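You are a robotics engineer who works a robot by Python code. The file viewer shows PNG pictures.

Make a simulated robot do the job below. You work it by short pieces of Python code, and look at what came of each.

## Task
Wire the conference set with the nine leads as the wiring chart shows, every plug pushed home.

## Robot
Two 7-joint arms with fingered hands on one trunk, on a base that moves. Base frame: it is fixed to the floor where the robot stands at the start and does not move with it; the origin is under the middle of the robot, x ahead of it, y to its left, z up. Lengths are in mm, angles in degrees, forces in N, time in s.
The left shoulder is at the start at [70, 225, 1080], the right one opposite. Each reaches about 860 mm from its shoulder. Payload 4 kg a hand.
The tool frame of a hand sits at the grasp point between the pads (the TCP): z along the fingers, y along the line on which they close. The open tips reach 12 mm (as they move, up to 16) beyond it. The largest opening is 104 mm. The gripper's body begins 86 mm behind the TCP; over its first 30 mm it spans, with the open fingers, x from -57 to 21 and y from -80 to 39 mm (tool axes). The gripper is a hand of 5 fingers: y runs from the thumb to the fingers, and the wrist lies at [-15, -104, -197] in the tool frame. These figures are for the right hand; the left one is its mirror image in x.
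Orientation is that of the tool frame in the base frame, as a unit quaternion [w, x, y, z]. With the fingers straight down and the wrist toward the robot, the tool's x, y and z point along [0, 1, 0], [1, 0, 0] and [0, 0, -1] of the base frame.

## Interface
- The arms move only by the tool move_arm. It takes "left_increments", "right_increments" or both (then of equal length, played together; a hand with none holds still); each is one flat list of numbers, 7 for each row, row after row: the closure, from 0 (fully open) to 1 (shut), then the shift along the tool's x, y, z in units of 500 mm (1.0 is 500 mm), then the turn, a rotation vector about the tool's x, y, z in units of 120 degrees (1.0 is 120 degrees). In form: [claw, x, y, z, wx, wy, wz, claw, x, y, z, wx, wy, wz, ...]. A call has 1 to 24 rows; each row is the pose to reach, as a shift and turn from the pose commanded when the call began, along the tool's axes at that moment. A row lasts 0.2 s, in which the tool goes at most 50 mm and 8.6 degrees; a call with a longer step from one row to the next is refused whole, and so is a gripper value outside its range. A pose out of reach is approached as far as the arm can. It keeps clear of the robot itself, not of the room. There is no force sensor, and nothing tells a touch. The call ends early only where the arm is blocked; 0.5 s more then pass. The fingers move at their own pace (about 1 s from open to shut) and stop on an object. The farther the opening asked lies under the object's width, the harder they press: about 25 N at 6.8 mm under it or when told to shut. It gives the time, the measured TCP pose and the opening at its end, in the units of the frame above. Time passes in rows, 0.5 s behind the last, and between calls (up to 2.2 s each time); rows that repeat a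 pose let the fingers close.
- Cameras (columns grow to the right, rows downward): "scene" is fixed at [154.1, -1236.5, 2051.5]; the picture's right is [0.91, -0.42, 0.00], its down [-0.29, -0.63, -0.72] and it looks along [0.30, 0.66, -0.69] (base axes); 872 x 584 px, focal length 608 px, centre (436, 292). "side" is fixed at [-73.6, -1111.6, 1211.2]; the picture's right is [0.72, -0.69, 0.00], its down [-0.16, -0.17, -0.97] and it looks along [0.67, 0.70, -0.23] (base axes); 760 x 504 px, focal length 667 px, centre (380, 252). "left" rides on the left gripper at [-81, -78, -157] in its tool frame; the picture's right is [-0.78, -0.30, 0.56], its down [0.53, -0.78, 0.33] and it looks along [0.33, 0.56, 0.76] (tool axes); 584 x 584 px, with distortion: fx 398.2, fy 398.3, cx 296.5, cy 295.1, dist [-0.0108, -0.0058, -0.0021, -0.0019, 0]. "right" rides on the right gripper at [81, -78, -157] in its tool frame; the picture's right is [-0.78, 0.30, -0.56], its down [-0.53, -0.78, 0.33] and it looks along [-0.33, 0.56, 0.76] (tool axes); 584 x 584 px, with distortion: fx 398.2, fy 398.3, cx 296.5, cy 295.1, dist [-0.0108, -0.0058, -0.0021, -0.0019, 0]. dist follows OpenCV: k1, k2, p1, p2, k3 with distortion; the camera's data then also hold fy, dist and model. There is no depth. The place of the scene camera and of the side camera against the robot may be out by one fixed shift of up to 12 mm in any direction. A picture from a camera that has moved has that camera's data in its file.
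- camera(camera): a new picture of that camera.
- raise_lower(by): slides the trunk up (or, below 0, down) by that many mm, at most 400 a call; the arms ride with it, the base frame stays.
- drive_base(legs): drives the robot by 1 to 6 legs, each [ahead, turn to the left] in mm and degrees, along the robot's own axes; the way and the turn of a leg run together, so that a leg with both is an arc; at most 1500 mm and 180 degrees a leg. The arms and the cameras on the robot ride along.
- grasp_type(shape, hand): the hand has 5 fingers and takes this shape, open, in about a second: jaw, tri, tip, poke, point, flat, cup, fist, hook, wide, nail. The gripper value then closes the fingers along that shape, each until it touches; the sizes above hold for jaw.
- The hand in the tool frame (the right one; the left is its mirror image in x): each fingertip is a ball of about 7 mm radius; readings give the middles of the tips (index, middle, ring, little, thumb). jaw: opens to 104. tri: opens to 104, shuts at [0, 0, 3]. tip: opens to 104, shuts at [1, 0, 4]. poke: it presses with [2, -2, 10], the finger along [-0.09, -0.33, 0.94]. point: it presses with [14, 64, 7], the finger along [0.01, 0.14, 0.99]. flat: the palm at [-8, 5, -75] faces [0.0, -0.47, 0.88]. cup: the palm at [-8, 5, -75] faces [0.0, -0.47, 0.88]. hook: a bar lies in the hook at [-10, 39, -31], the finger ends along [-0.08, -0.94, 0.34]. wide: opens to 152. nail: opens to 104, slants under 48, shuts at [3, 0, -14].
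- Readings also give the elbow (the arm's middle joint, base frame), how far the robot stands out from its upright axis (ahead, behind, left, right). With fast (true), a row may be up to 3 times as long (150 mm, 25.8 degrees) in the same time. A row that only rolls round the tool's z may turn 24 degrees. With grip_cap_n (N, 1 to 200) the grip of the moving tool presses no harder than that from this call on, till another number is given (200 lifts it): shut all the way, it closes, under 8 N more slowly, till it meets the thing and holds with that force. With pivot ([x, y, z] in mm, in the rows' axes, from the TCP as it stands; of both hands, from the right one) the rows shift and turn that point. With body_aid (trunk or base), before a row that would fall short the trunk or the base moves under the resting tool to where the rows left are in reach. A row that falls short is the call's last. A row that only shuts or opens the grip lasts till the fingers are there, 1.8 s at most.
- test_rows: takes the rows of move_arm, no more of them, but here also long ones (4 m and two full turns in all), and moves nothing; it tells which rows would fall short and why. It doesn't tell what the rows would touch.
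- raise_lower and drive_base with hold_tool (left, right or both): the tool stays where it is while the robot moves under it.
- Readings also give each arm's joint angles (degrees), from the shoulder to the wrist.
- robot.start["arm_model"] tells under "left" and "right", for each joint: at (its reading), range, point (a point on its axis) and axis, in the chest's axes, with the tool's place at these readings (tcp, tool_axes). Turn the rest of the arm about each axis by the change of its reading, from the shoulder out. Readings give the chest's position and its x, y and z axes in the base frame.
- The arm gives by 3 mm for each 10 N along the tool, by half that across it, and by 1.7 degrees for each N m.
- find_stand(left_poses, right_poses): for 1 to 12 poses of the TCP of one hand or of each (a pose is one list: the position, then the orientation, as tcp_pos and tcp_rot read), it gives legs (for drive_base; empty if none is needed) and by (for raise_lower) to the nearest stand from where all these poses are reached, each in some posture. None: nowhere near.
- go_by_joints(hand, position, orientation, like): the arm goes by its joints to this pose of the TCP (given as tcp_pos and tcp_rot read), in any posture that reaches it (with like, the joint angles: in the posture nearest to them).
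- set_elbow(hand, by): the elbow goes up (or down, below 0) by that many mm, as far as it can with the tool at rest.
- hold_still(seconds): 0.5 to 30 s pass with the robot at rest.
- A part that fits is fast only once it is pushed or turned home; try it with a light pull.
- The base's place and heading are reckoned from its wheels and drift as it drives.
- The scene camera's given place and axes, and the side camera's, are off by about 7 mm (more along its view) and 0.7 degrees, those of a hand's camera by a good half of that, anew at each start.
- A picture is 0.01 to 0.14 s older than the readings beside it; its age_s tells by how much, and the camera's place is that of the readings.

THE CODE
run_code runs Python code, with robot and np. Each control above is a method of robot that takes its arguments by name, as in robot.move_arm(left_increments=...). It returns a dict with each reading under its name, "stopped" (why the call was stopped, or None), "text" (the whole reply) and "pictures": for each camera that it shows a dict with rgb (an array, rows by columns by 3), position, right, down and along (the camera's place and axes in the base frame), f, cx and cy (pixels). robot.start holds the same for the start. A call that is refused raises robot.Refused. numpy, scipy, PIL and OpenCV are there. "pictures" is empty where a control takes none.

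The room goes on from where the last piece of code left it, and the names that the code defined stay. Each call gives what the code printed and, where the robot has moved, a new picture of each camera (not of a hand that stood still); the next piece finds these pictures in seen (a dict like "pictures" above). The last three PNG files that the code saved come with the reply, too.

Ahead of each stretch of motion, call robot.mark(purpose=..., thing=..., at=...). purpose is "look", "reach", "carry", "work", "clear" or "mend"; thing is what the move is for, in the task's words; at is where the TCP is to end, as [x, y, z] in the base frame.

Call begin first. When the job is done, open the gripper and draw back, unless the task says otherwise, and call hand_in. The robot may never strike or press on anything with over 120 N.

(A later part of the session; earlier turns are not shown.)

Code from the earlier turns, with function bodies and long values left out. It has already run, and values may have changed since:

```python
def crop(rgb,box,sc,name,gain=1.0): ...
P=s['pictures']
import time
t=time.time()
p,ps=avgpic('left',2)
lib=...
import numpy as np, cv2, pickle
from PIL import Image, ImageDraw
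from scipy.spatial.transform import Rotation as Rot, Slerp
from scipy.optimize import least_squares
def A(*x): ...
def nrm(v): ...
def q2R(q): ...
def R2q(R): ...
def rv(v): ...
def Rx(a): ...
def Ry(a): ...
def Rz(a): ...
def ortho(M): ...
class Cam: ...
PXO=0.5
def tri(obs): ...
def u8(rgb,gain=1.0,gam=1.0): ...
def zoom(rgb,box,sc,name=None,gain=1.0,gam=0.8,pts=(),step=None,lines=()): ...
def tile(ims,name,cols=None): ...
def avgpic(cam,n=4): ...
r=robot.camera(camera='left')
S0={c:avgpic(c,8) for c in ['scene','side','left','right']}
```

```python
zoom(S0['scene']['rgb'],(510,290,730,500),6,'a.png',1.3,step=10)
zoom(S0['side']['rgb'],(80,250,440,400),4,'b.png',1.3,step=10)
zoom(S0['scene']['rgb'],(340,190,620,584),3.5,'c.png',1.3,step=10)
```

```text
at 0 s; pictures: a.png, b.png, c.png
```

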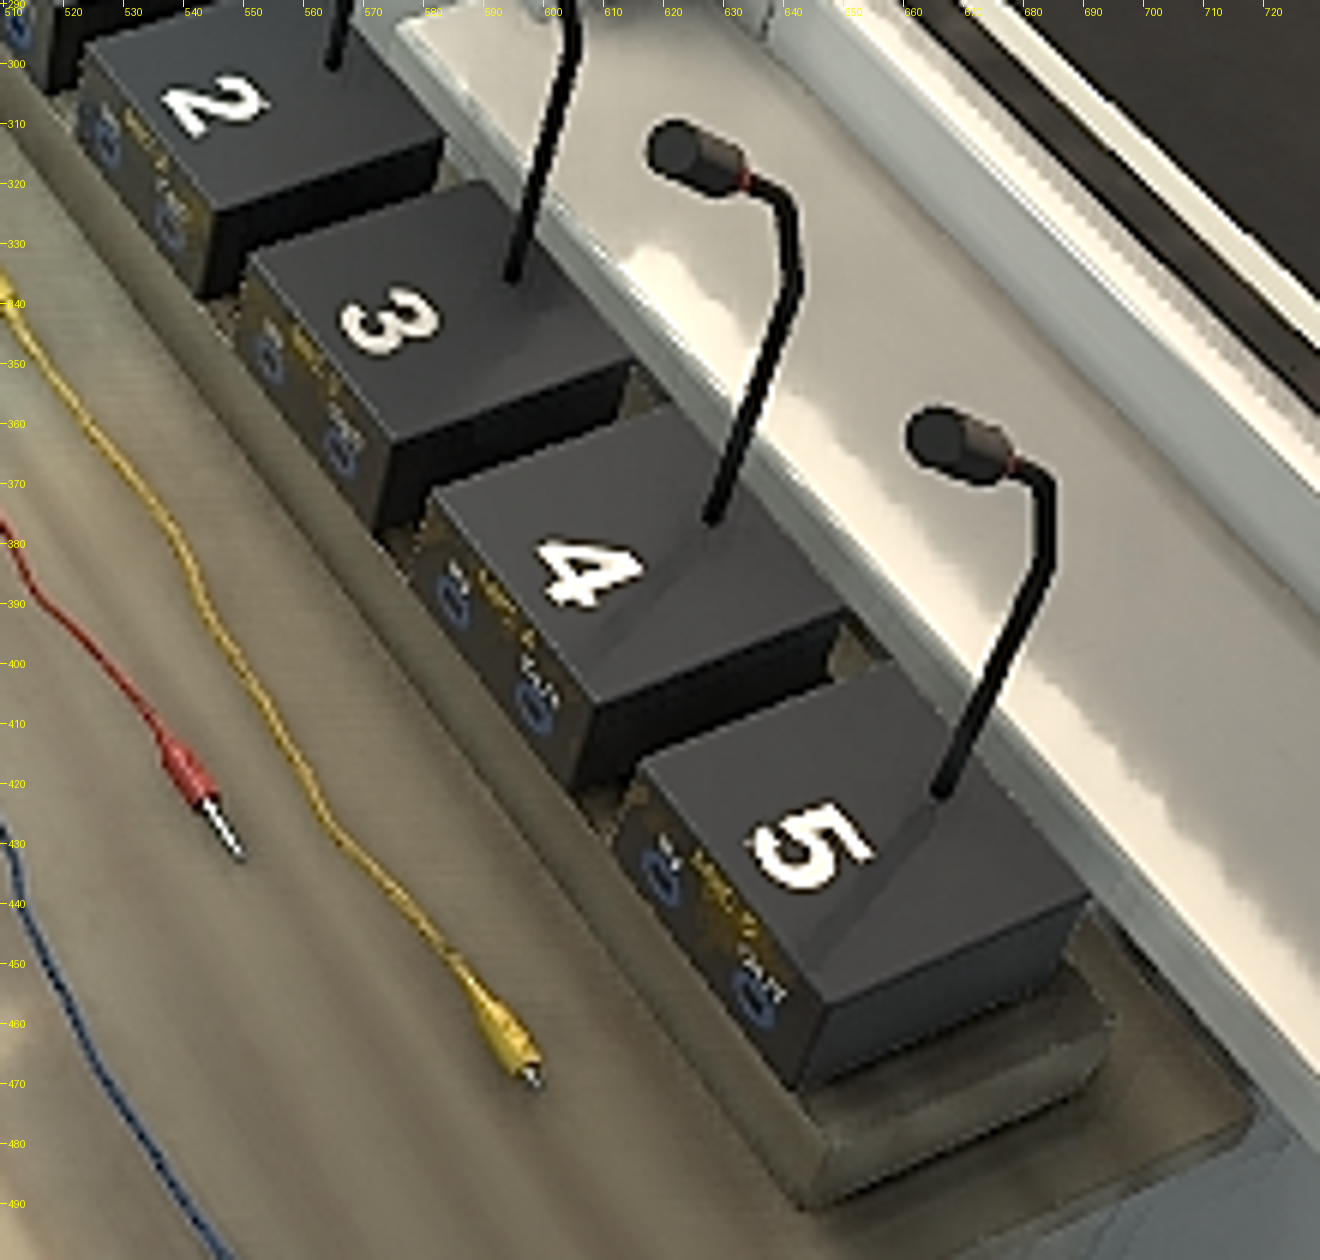

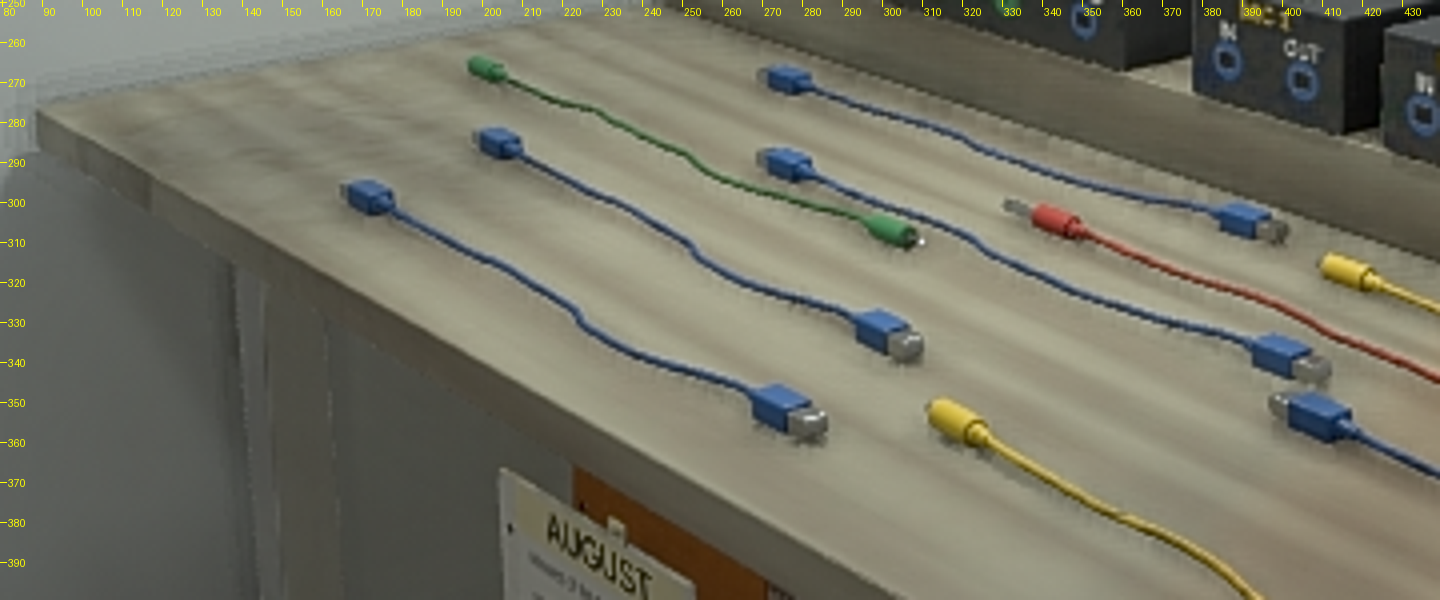

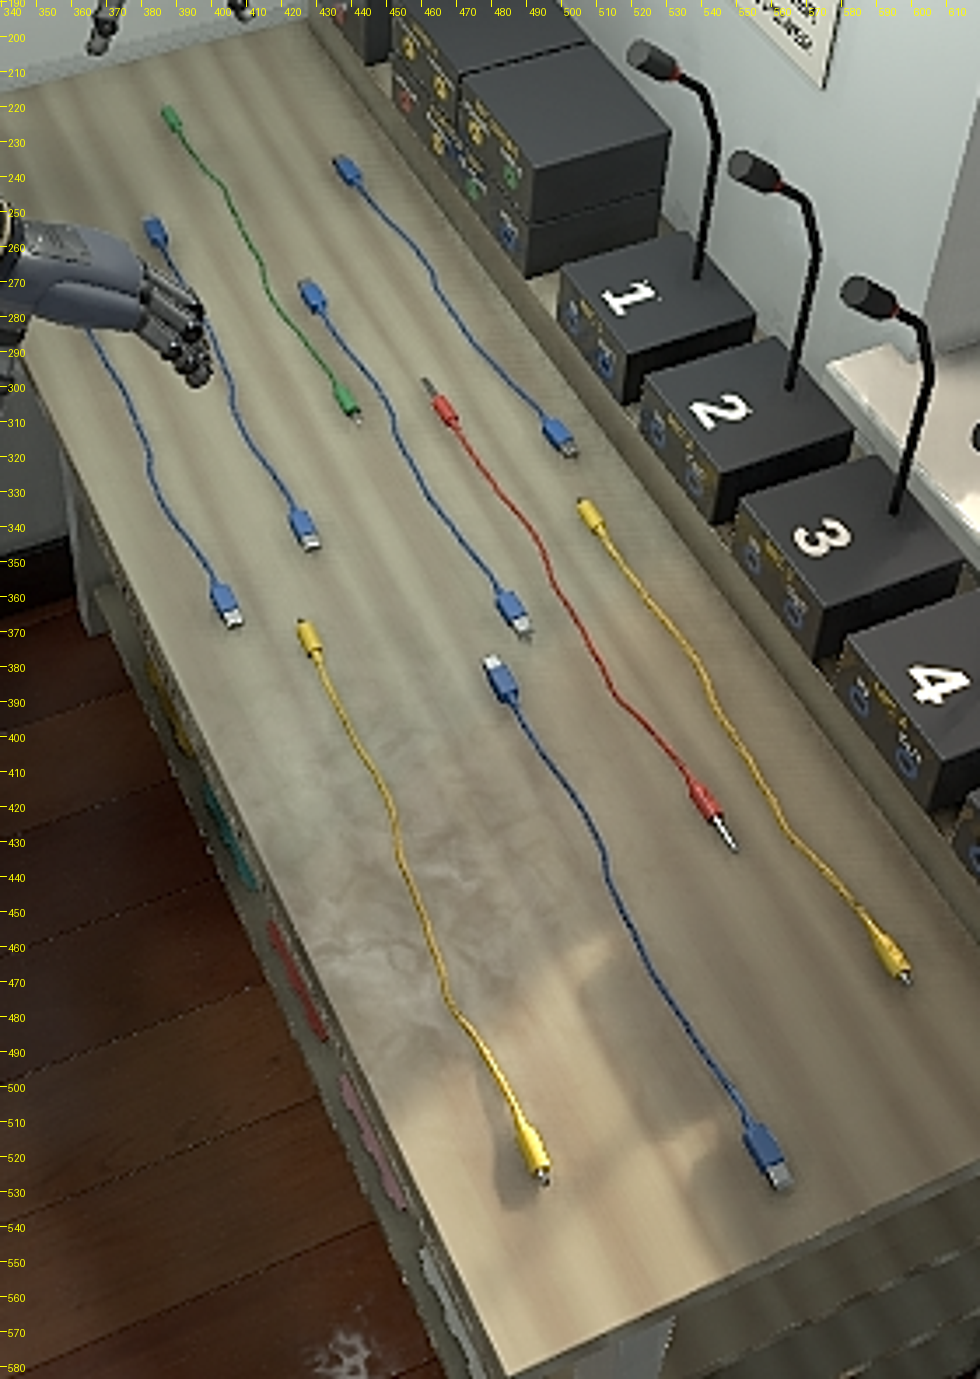

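```python
def Z(x0,y0,sc): return lambda X,Y:(x0+X/sc-.5,y0+Y/sc-.5)
sa=Z(235,150,6); sb=Z(470,255,5); sc_=Z(80,250,4)
ca=Z(420,130,6); cb=Z(510,290,6); cc=Z(340,190,3.5)
la=Z(220,0,4); ra=Z(80,0,4); lb=Z(260,260,3); rb=Z(0,0,3)
O={}
def ob(n,**k): O[n]=k
ob('SPK',side=sa(157,480),scene=ca(100,385))
ob('SUPC',side=sa(367,388),scene=ca(222,441))
ob('SUPR',side=sa(465,410),scene=ca(277,511),left=la(227,917))
ob('RECP',side=sa(576,436),scene=ca(337,587),left=la(409,782))
ob('RECI',side=sa(688,463),scene=ca(396,662),left=la(597,642))
ob('CSPK',side=sa(365,538),scene=ca(215,533))
ob('CP',side=sa(467,567),scene=ca(271,606),left=la(336,1001))
ob('CREC',side=sa(579,597),scene=ca(331,683),left=la(506,883))
ob('CMIC',side=sa(695,631),scene=ca(392,763),left=la(692,754),right=ra(111,65))
ob('M1I',side=sa(911,689),scene=ca(502,900),left=la(1046,506),right=ra(390,298))
ob('M1O',side=sa(1024,721),scene=ca(557,981),left=la(1236,372),right=ra(513,404))
ob('M2I',side=sa(1205,772),scene=ca(647,1099),right=ra(685,549))
ob('M2O',side=sa(1336,808),scene=ca(710,1186),right=ra(791,641))
ob('M3I',side=sb(116,198),scene=cb(268,359),right=ra(942,769))
ob('M3O',side=sb(245,235),scene=cb(339,453),right=ra(1036,850))
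ob('M4I',side=sb(457,293),scene=cb(453,602))
ob('M4O',side=sb(611,337),scene=cb(533,708))
ob('M5I',side=sb(865,407),scene=cb(661,878))
ob('M5O',side=sb(1054,460),scene=cb(754,998))
ob('rec_tfr',side=sa(757,377),scene=ca(438,649),left=la(661,459))
ob('rec_tbr',side=sa(1014,338),scene=ca(671,582),left=la(494,229))
ob('con_bfr',side=sa(758,706),scene=ca(422,838),left=la(811,722),right=ra(185,183))
ob('m1_tfl',side=sa(859,574),scene=ca(481,816),left=la(920,480),right=ra(357,165))
ob('m1_tfr',side=sa(1087,630),scene=ca(596,968),left=la(1326,187),right=ra(612,386))
ob('m1_tbl',scene=ca(697,756),left=la(738,278),right=ra(503,47))
ob('m1_tbr',side=sa(1325,577),scene=ca(817,902),left=la(1075,6),right=ra(728,258))
ob('m5_tfr',side=sb(1172,361),scene=cb(830,1006))
ob('m5_tbr',side=sb(1338,274),scene=cb(1091,895))
ob('m5_tfl',side=sb(788,264),scene=cb(639,763))
ob('m3_tfl',side=sb(60,85),scene=cb(249,254),right=ra(945,677))
ob('m3_tfr',side=sb(321,147),scene=cb(392,443),right=ra(1134,843))
ob('spk_tfr',side=sa(230,111),scene=ca(151,185))
ob('spk_tfl',side=sa(67,88),scene=ca(58,68))
ob('B1a',side=sc_(787,80),scene=cc(347,170),left=lb(125,190))
ob('B1b',side=sc_(1243,221),scene=cc(557,434),left=la(1328,605),right=ra(405,560))
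ob('B2a',side=sc_(787,164),scene=cc(313,296),left=lb(484,212))
ob('B2b',side=sc_(1282,356),scene=cc(512,607),right=ra(584,974))
ob('B3a',side=sc_(498,143),scene=cc(155,231),left=lb(279,581))
ob('B3b',side=sc_(882,332),scene=cc(302,524),right=ra(96,956))
ob('B4a',side=sc_(368,197),left=lb(490,816))
ob('B4b',side=sc_(781,407),scene=cc(225,602),right=rb(296,926))
ob('B5a',side=sc_(1318,416),scene=cc(500,680),right=rb(744,847))
ob('B5b',side=(622.5,446.5),scene=cc(765,1150))
ob('Ga',side=sc_(485,69),scene=cc(171,119))
ob('Gb',side=sc_(893,231),scene=cc(346,399),left=lb(836,97),right=rb(196,434))
ob('Ra',side=sc_(1055,220),scene=cc(443,407),left=la(1272,895),right=ra(170,551))
ob('Rb',side=sb(228,570),scene=cb(189,773))
ob('Y1a',side=sc_(1347,272),scene=cc(589,514),right=ra(570,727))
ob('Y1b',side=sb(765,682),scene=cb(508,1038))
ob('Y2a',side=sc_(955,421),scene=cc(308,636),right=rb(478,916))
ob('Y2b',side=(520.5,467),scene=cc(532,1152))
cams=['scene','side','left','right']
C0={c:Cam(S0[c]) for c in cams}
names=list(O); X0=np.array([tri([(C0[c],np.array(uv)) for c,uv in O[n].items()])[0] for n in names])
def unpack(x): return {c:Cam(S0[c],x[6*i:6*i+3],x[6*i+3:6*i+6]) for i,c in enumerate(cams)}, x[24:].reshape(-1,3)
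def res(x):
    Cs,X=unpack(x); r=[]
    for n,Xi in zip(names,X):
        for c,uv in O[n].items(): r.append((Cs[c].proj(Xi)-uv)/0.4)
    pri=np.array([8,8,10,.45,.45,.45]*2+[2.3,2.3,3,.25,.25,.25]*2)
    r.append(x[:24]/pri)
    return np.concatenate(r)
sol=least_squares(res,np.r_[np.zeros(24),X0.ravel()],loss='soft_l1')
Cs,X=unpack(sol.x); print(sol.x[:24].reshape(4,6))
W={n:Xi for n,Xi in zip(names,X)}
for n in names: print(n,W[n],{c:tuple(np.round(Cs[c].proj(W[n])-uv,1)) for c,uv in O[n].items()} if 0 else np.round([np.linalg.norm(Cs[c].proj(W[n])-uv) for c,uv in O[n].items()],1))
```

```text
[[-5.93  0.07  3.19 -0.09  0.24  0.16]
 [ 0.51  1.3  -5.91 -0.11  0.2  -0.09]
 [-1.05  0.3  -1.48 -0.09 -0.12 -0.  ]
 [ 0.29 -0.02  3.66 -0.04 -0.02 -0.14]]
SPK [879.29 327.04 857.93] [0.2 0.2]
SUPC [878.69 172.82 919.28] [0.1 0.1]
SUPR [878.3  108.81 918.68] [0.2 0.5 0.1]
RECP [876.07  38.05 918.78] [0.2 0.3 0.1]
RECI [874.38 -28.15 918.63] [0.1 0.  0. ]
CSPK [878.03 176.22 856.8 ] [0. 0.]
CP [877.84 108.9  855.9 ] [0.1 0.3 0.1]
CREC [876.14  38.39 855.71] [0.3 0.2 0.2]
CMIC [873.92 -32.   855.67] [0.1 0.3 0.2 0.2]
M1I [ 870.1  -149.62  856.82] [0.3 1.6 0.5 0.3]
M1O [ 868.54 -206.06  856.55] [0.3 0.6 0.2 0.1]
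M2I [ 866.91 -290.01  856.52] [0.1 0.5 0.1]
M2O [ 865.14 -346.31  856.22] [0.1 0.1 0.1]
M3I [ 862.41 -430.81  856.45] [0.1 0.2 0.1]
M3O [ 860.74 -487.29  856.21] [0.1 0.1 0. ]
M4I [ 858.77 -571.82  856.51] [0.  0.1]
M4O [ 857.52 -627.82  856.04] [0.  0.1]
M5I [ 854.84 -712.15  856.43] [0.  0.1]
M5O [ 854.49 -768.2   855.88] [0. 0.]
rec_tfr [874.17 -66.91 956.22] [0.2 0.3 0.2]
rec_tbr [1001.86  -70.45  955.83] [0.2 0.2 0. ]
con_bfr [874.03 -66.71 833.88] [0.1 0.1 0.2 0.4]
m1_tfl [ 872.27 -121.65  893.44] [0.2 0.1 0.4 0.3]
m1_tfr [ 868.68 -234.71  893.78] [0.2 0.4 0.2 0.8]
m1_tbl [ 991.06 -124.21  892.26] [0.5 0.1 0.3]
m1_tbr [ 987.15 -238.43  892.61] [0.3 0.6 0.3 0.3]
m5_tfr [ 854.95 -796.58  893.23] [0.1 0.1]
m5_tbr [ 971.63 -800.36  892.71] [0. 0.]
m5_tfl [ 856.15 -683.98  894.08] [0.1 0.2]
m3_tfl [ 864.82 -402.58  893.  ] [0.3 0.2 0.2]
m3_tfr [ 862.67 -513.99  892.75] [0.4 0.5 0.3]
spk_tfr [ 879.47  263.26 1023.46] [0. 0.]
spk_tfl [ 885.66  394.88 1022.05] [0.1 0.1]
B1a [822.26 181.28 789.63] [0.1 0.3 0.1]
B1b [ 831.23 -202.85  789.12] [0.3 0.1 0.2 0.3]
B2a [718.66  33.58 790.87] [0.3 0.1 0.2]
B2b [ 709.32 -349.3   789.44] [0.1 0.4 0.3]
B3a [625.79 176.92 790.18] [0.3 0.3 0.1]
B3b [ 599.48 -206.5   790.32] [0.1 0.3 0.1]
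B4a [525.57 132.52 791.15] [0.1 0. ]
B4b [ 512.8  -251.88  791.36] [0.4 0.7 0.4]
B5a [ 669.27 -409.04  790.94] [0.2 0.6 0.1]
B5b [ 645.81 -792.31  789.92] [0.4 1. ]
Ga [699.76 324.1  790.79] [0.1 0.1]
Gb [690.32 -95.02 790.25] [0.3 0.3 0.1 0.1]
Ra [ 759.54 -139.12  790.86] [0.1 0.6 0.1 0.2]
Rb [ 751.24 -560.82  787.59] [0.2 0.4]
Y1a [ 810.46 -293.33  790.29] [0.2 0.4 0.1]
Y1b [ 797.55 -715.75  787.59] [0.  0.1]
Y2a [ 557.49 -311.43  791.32] [0.3 0.3 0.3]
Y2b [ 514.53 -734.56  791.89] [0.2 0.6]
at 0 s; pictures: none, as the robot has not moved
```

```python
def rectify(pic,cam,org,e1,e2,w,h,res=0.1,gain=1.3,gam=0.8):
    a=(np.arange(int(w/res))+.5)*res-w/2; b=h/2-(np.arange(int(h/res))+.5)*res
    X=np.asarray(org)+a[None,:,None]*np.asarray(e1)+b[:,None,None]*np.asarray(e2)
    uv=cam.proj(X).astype(np.float32)
    im=cv2.remap(np.asarray(pic['rgb'],np.float32),uv[...,0],uv[...,1],cv2.INTER_CUBIC)
    return im
def gridim(im,w,h,res,step=5,gain=1.3,gam=0.8,label=''):
    I=Image.fromarray(u8(im,gain,gam)); d=ImageDraw.Draw(I)
    for a in np.arange(-(w//2//step)*step,w/2,step):
        x=(a+w/2)/res; d.line([x,0,x,8],fill=(255,255,0)); d.text((x+2,8),'%g'%a,fill=(255,255,0))
    for b in np.arange(-(h//2//step)*step,h/2,step):
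        y=(h/2-b)/res; d.line([0,y,8,y],fill=(255,255,0)); d.text((10,y-5),'%g'%b,fill=(255,255,0))
    d.text((I.width/2,I.height-12),label,fill=(255,0,255))
    return I
ims=[]
for n,c in [('B4a','left'),('B4b','right'),('B3b','right'),('B2a','left'),('Ra','left'),('Gb','left'),('Y2a','right'),('Y1a','right')]:
    ims.append(gridim(rectify(S0[c],Cs[c],W[n],[0,-1,0],[1,0,0],90,40,0.125),90,40,0.125,label=n))
tile(ims,'a.png',2)
ims=[]
for n,c in [('M1I','left'),('M1O','left'),('CMIC','left'),('M1I','right'),('M5O','side'),('RECP','left'),('RECI','left'),('CSPK','side')]:
    ims.append(gridim(rectify(S0[c],Cs[c],W[n],[-.0255,-1,0],[0,0,1],40,40,0.11),40,40,0.11,gain=2,label=n))
tile(ims,'b.png',4)
zoom(S0['scene']['rgb'],(130,300,530,584),3.5,'c.png',2.2,step=20)
```

```text
at 0 s; pictures: a.png, b.png, c.png
```

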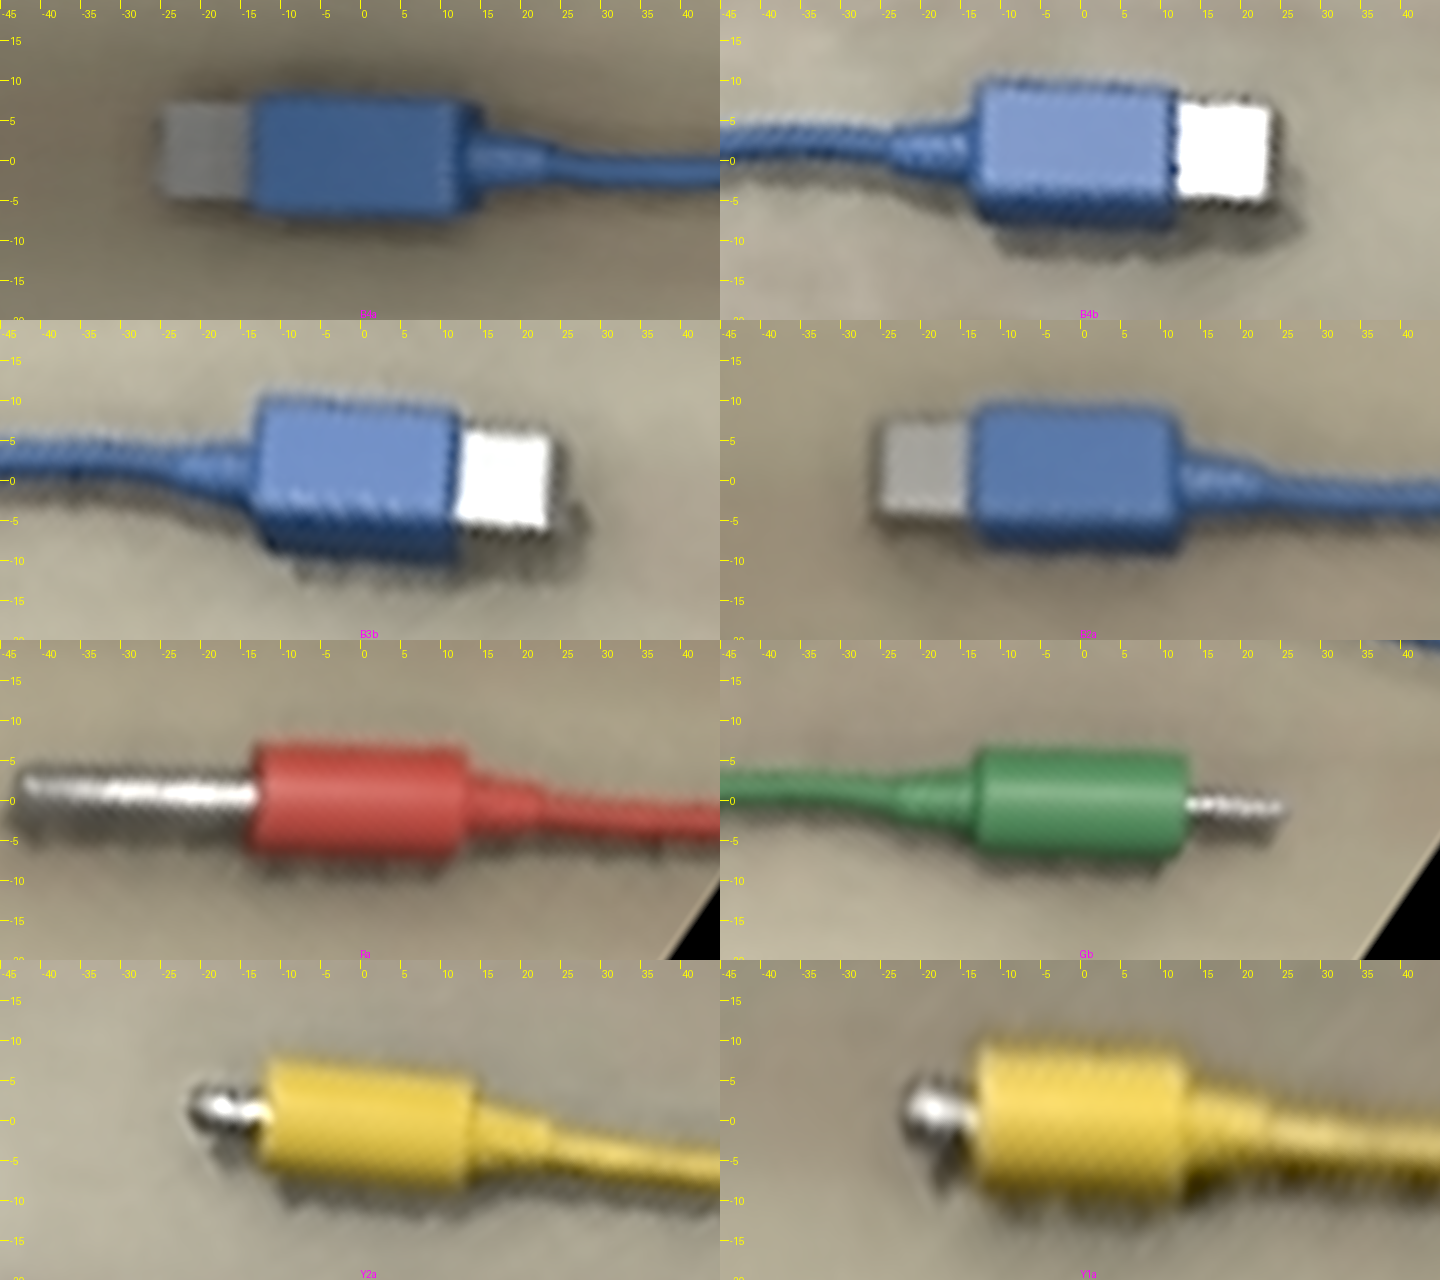

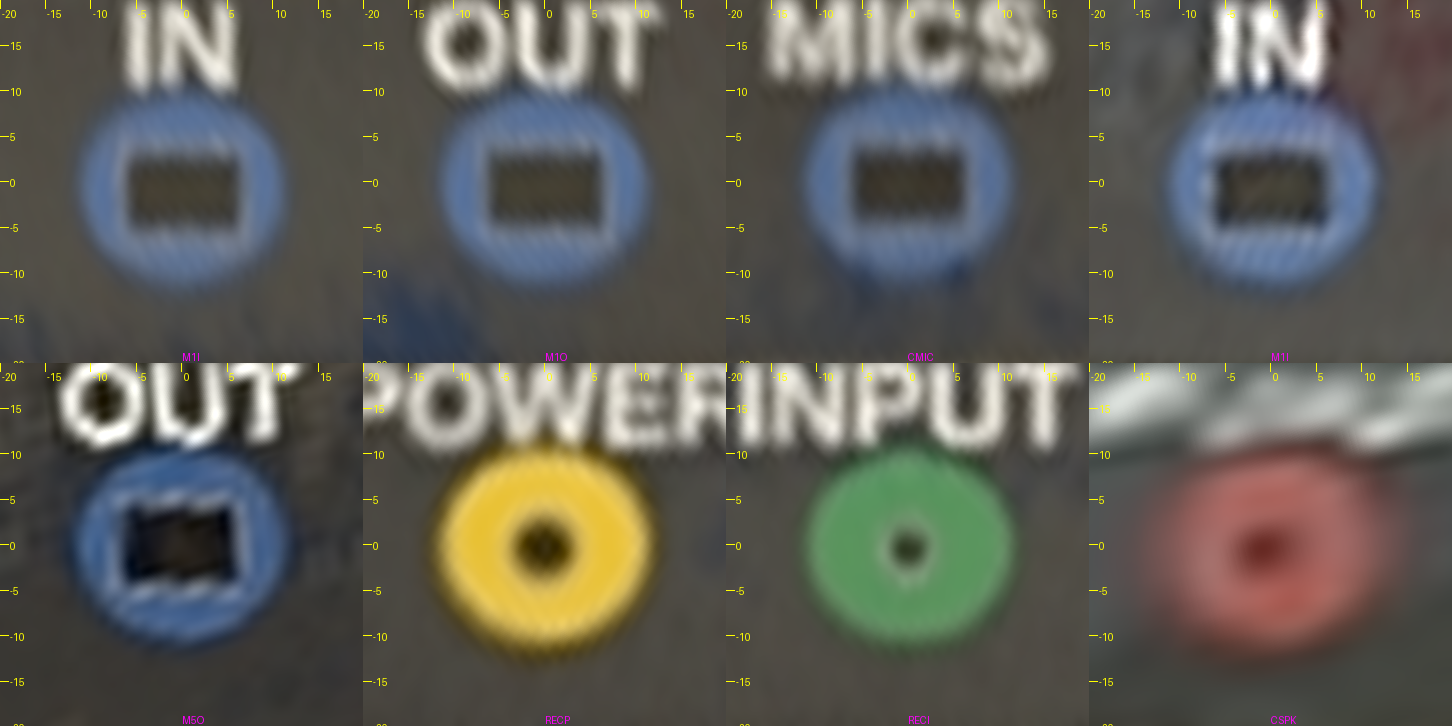

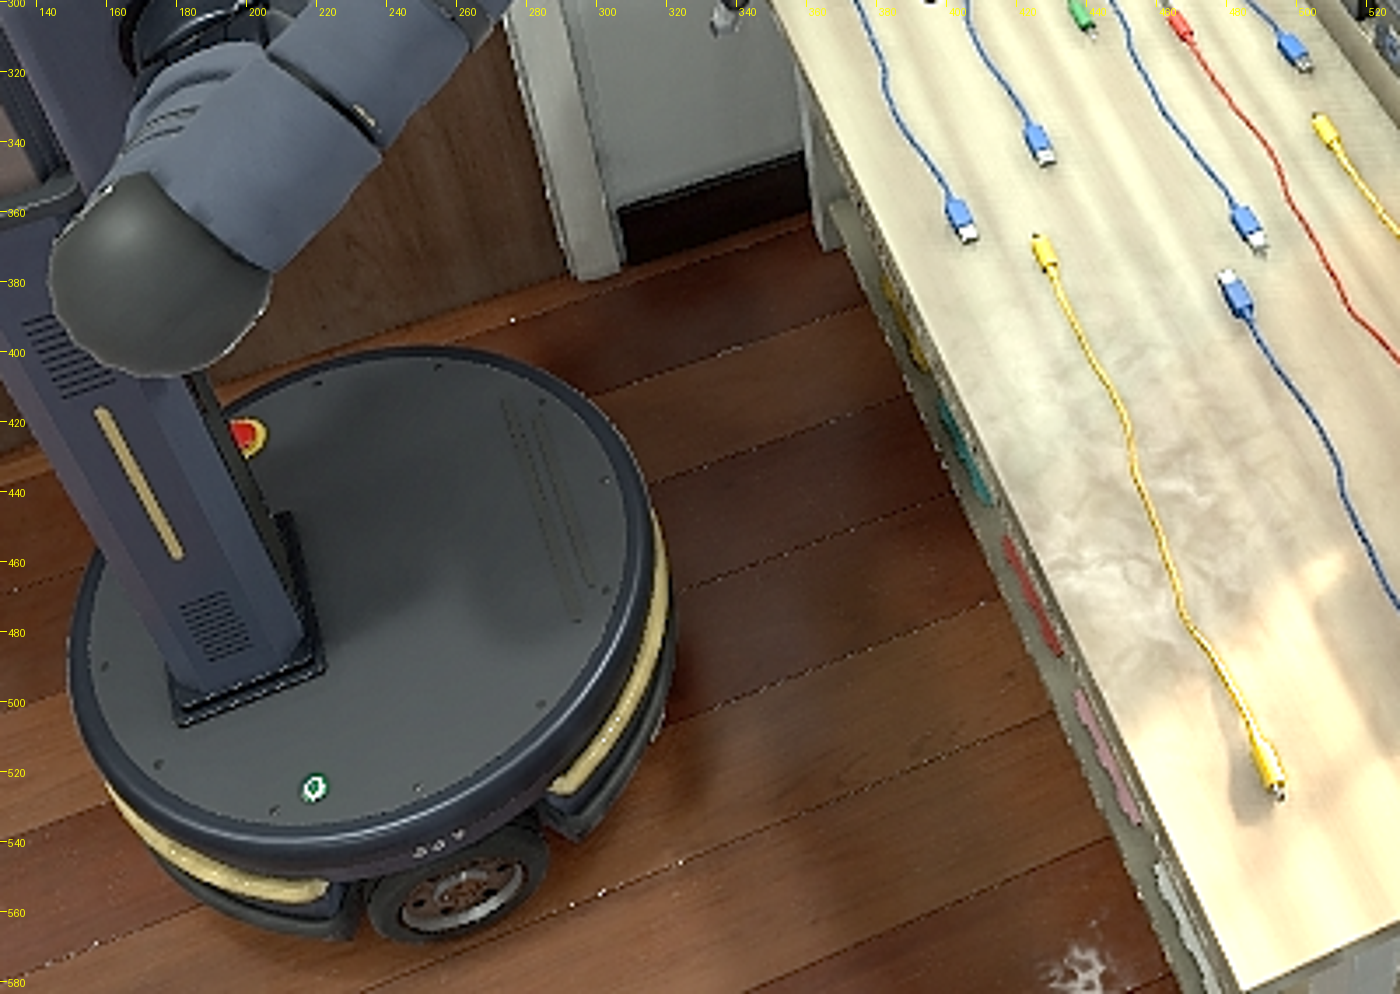

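```python
cs=Cs['scene']; cd=Cs['side']; cr=Cs['right']
zc=Z(130,300,3.5)
print('table edge',cs.hit([zc(1240,990),zc(1000,470),zc(775,5)],2,784), cd.hit([sc_(37,110),sc_(910,597)],2,784), cr.hit([(0,310),(408,528)],2,784))
print('leg foot',cs.hit([zc(822,252),zc(846,247),zc(620,275),zc(808,215)],2,0))
print('base rim',cs.hit([zc(660,560),zc(410,347),zc(70,660),zc(300,865)],2,250))
# mic heads
for a,b in [((406,130),(523.5,205.3)),((457.5,132),(552,238)),((521,136),(585,274)),((597,143),(622.5,314.5)),((688,148),(665.8,362.5))]:
    print('mic head',tri([(cd,np.array(a)),(cs,np.array(b))]))
print('wall', cd.hit([(88.5,277),(244,250)],2,784))
zoom(S0['side']['rgb'],(80,270,480,504),3.5,'a.png',2.2,step=20)
zoom(S0['scene']['rgb'],(40,100,440,420),3.5,'b.png',1.8,step=20)
zoom(S0['side']['rgb'],(100,0,340,190),6,'c.png',1.8,step=20)
```

```text
table edge [[ 439.26 -842.67  784.  ]
 [ 453.17 -467.52  784.  ]
 [ 463.54   30.74  784.  ]] [[ 474.3   443.3   784.  ]
 [ 454.06 -414.44  784.  ]] [[ 457.88 -169.09  784.  ]
 [ 442.67 -843.27  784.  ]]
leg foot [[567.86 381.71   0.  ]
 [597.22 376.63   0.  ]
 [333.86 451.57   0.  ]
 [572.29 444.05   0.  ]]
base rim [[ 249.33  -99.64  250.  ]
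 [  88.53  246.89  250.  ]
 [-269.33   28.88  250.  ]
 [-113.89 -250.95  250.  ]]
mic head (array([ 891.04, -180.28, 1135.45]), array([-0.95, -0.28,  1.12,  0.56]))
mic head (array([ 881.26, -322.7 , 1137.82]), array([-0.13, -0.04,  0.16,  0.09]))
mic head (array([ 878.33, -462.47, 1137.66]), array([-0.29, -0.09,  0.34,  0.22]))
mic head (array([ 879.11, -599.67, 1134.1 ]), array([-1.03, -0.35,  1.17,  0.89]))
mic head (array([ 873.26, -739.91, 1135.32]), array([-0.77, -0.28,  0.86,  0.77]))
wall [[473.87 443.7  784.  ]
 [888.7  427.6  784.  ]]
at 0 s; pictures: a.png, b.png, c.png
```

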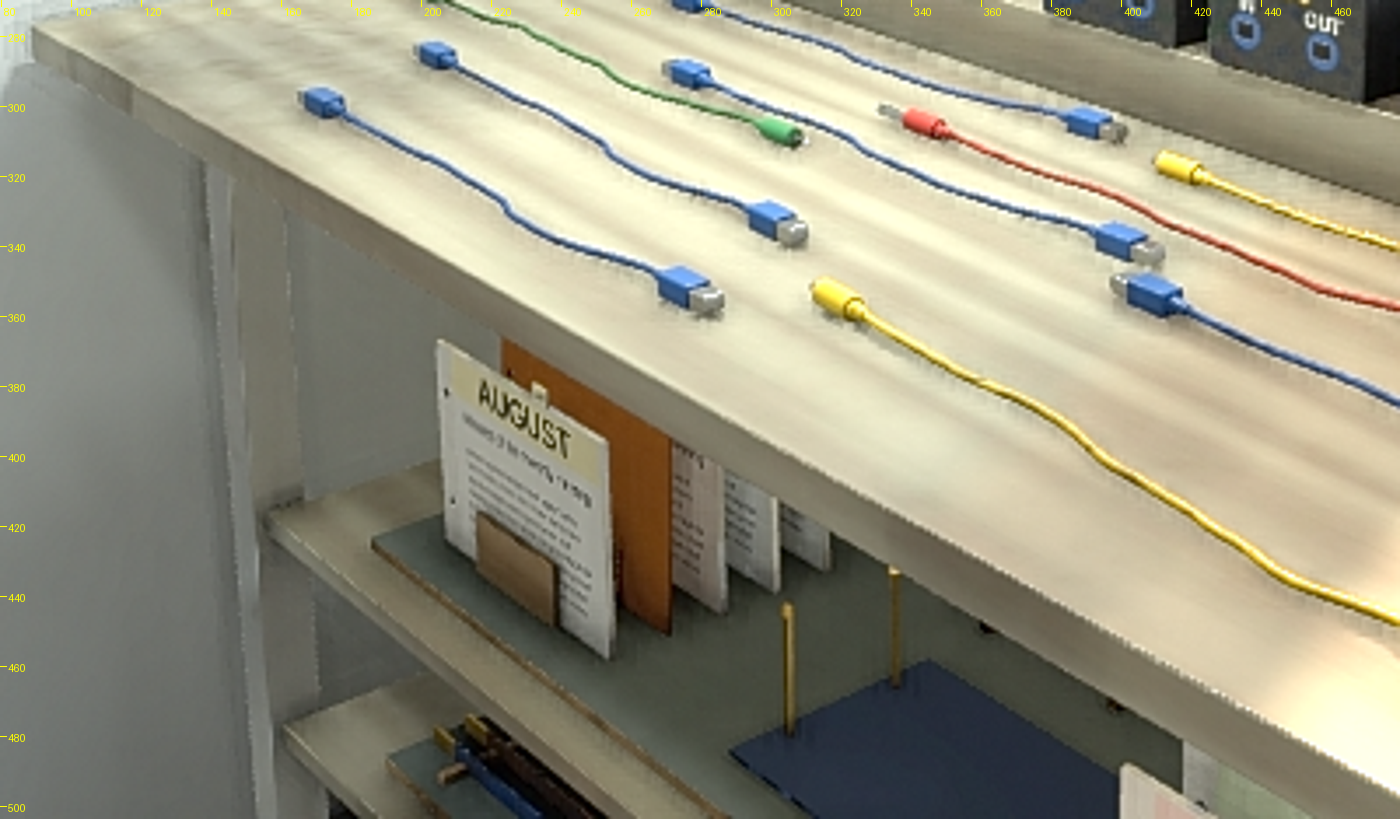

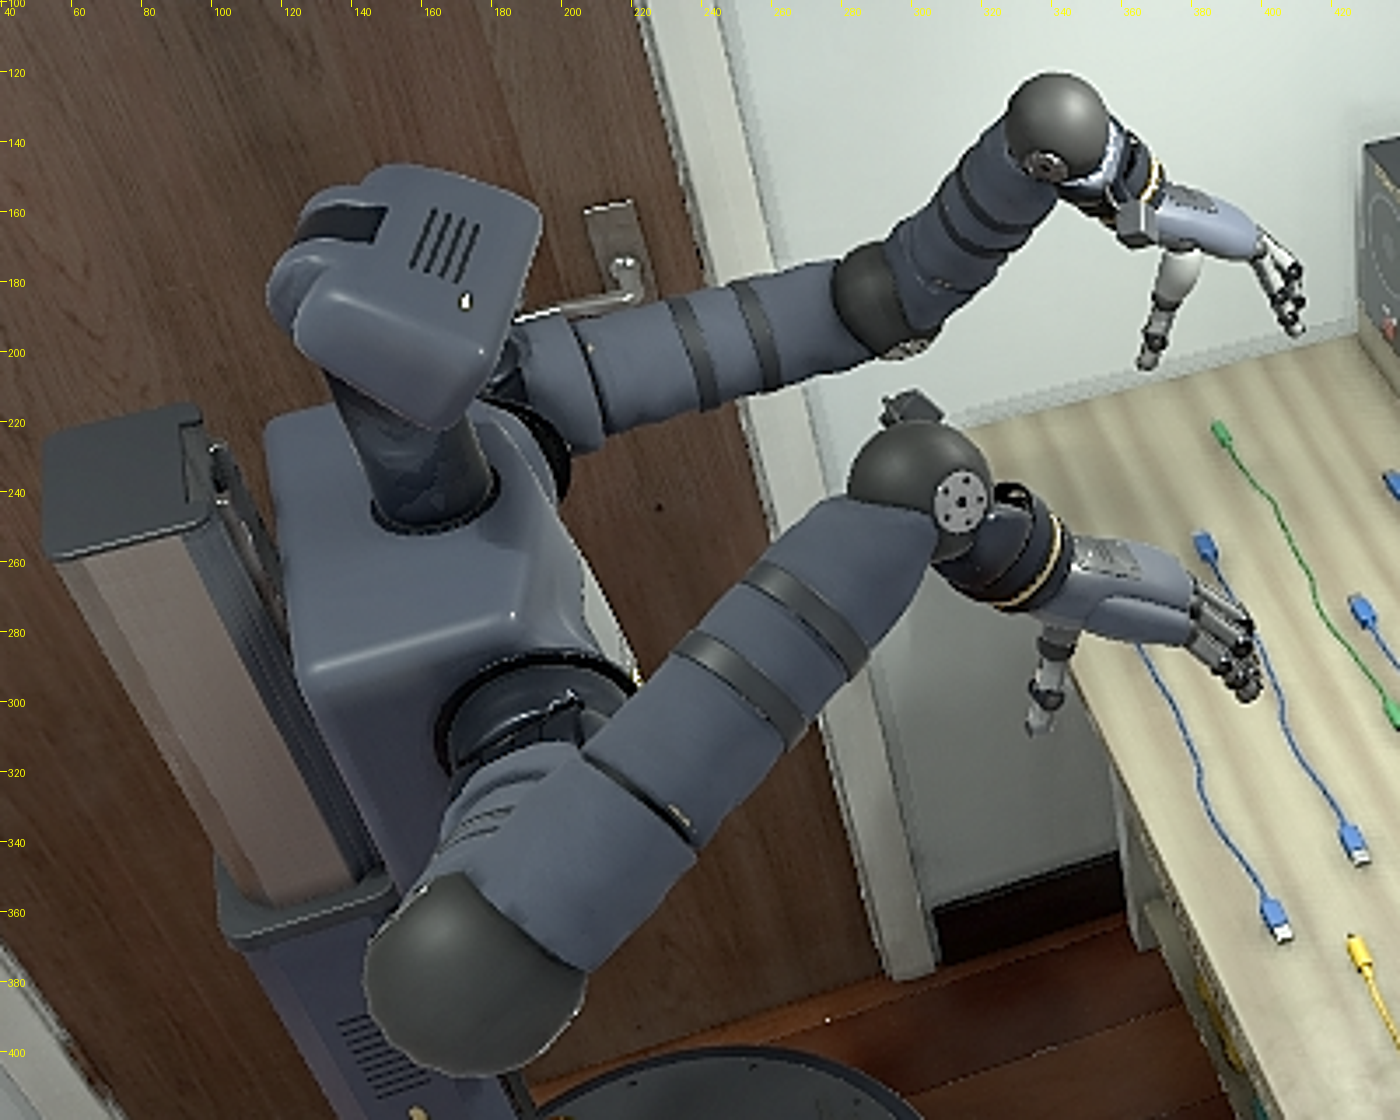

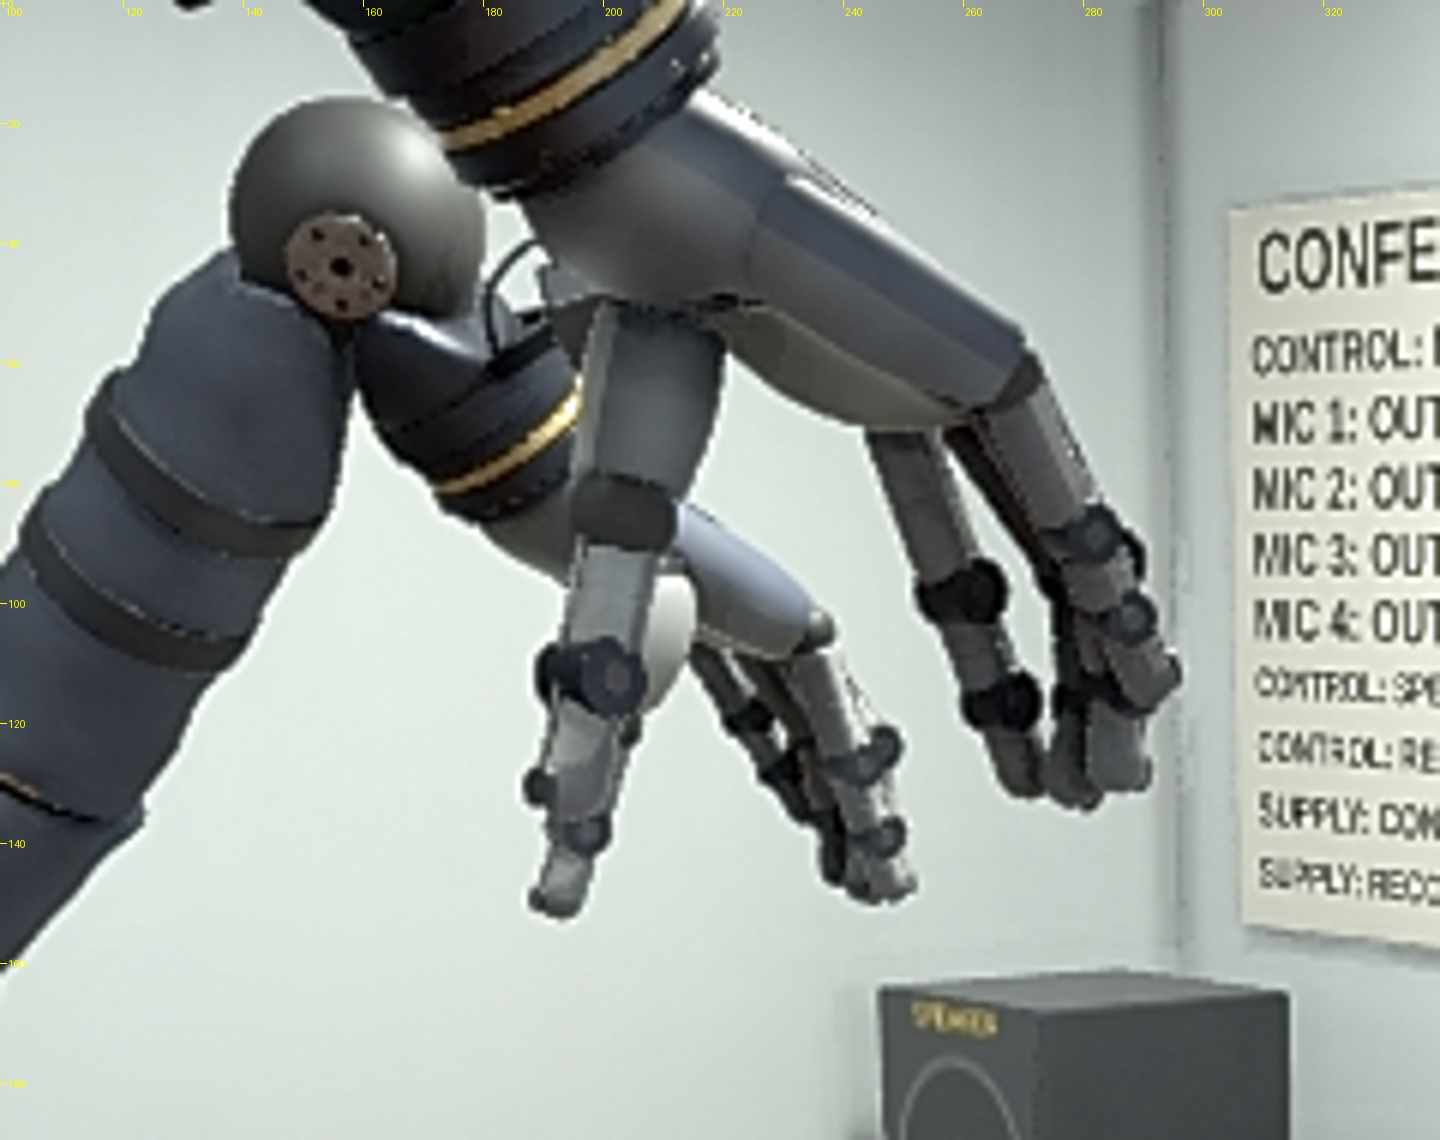

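```python
zs=Z(80,270,3.5)
print('shelf',tri([(cd,np.array(zs(265,513))),(cs,np.array(zc(831,204)))]), tri([(cd,np.array(zs(284,728))),(cs,np.array(zc(831,204)))]))
robot.mark(purpose='reach',thing='first lead',at=[400,-348,1158])
r=robot.grasp_type(shape='tip',hand='right'); print(r['text'])
ps=avgpic('side',4); pc=avgpic('scene',4)
zoom(ps['rgb'],(140,0,340,190),6,'a.png',1.8,step=20)
zoom(pc['rgb'],(280,210,420,330),8,'b.png',1.8,step=20)
```

```text
shelf (array([429.24,  -5.37, 606.38]), array([ 10.38,   2.67, -17.17,  -5.49])) (array([500.68, 174.57, 364.86]), array([ 5.19,  1.35, -8.36, -2.82]))
clock: 0.9
left_tcp_pos: [609.4, 45.4, 1100.0]
left_tcp_rot: [0.0, 0.707, 0.707, -0.001]
left_gripper_width: 103.9
left_shape: jaw
left_fingertips: [[-6.3, 57.2, 3.3], [10.8, 58.6, 4.6], [27.6, 59.7, -0.6], [43.4, 57.7, -19.7], [0.1, -59.3, 1.4]]
left_joint angles: [85.8, 6.2, -40.0, 81.1, 36.5, -115.2, 42.8]
left_elbow: [402.5, 247.0, 1071.0]
right_tcp_pos: [400.2, -347.8, 1157.9]
right_tcp_rot: [0.001, 0.707, 0.707, -0.001]
right_gripper_width: 103.1
right_shape: tip
right_fingertips: [[-0.6, 57.4, 3.0], [-9.2, -2.2, -43.2], [-25.0, -7.6, -49.5], [-36.0, -8.4, -54.8], [0.5, -59.0, 1.6]]
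right_joint angles: [17.4, 122.8, 16.7, 114.1, 116.5, -72.9, 30.6]
right_elbow: [28.3, -499.9, 1262.4]
trunk travel left (down, up): [-575.0, 365.0]
robot x, y, heading: [-1.8, 1.0, 0.2]
stands out: [685.0, 270.0, 321.0, 580.0]
chest position: [0.9, -0.0, 1080.2]
chest axes: [[1.0, 0.0, -0.0001], [0.0, 1.0, 0.0001], [0.0001, -0.0001, 1.0]]
at 1 s; pictures: scene, side, a.png, b.png
```

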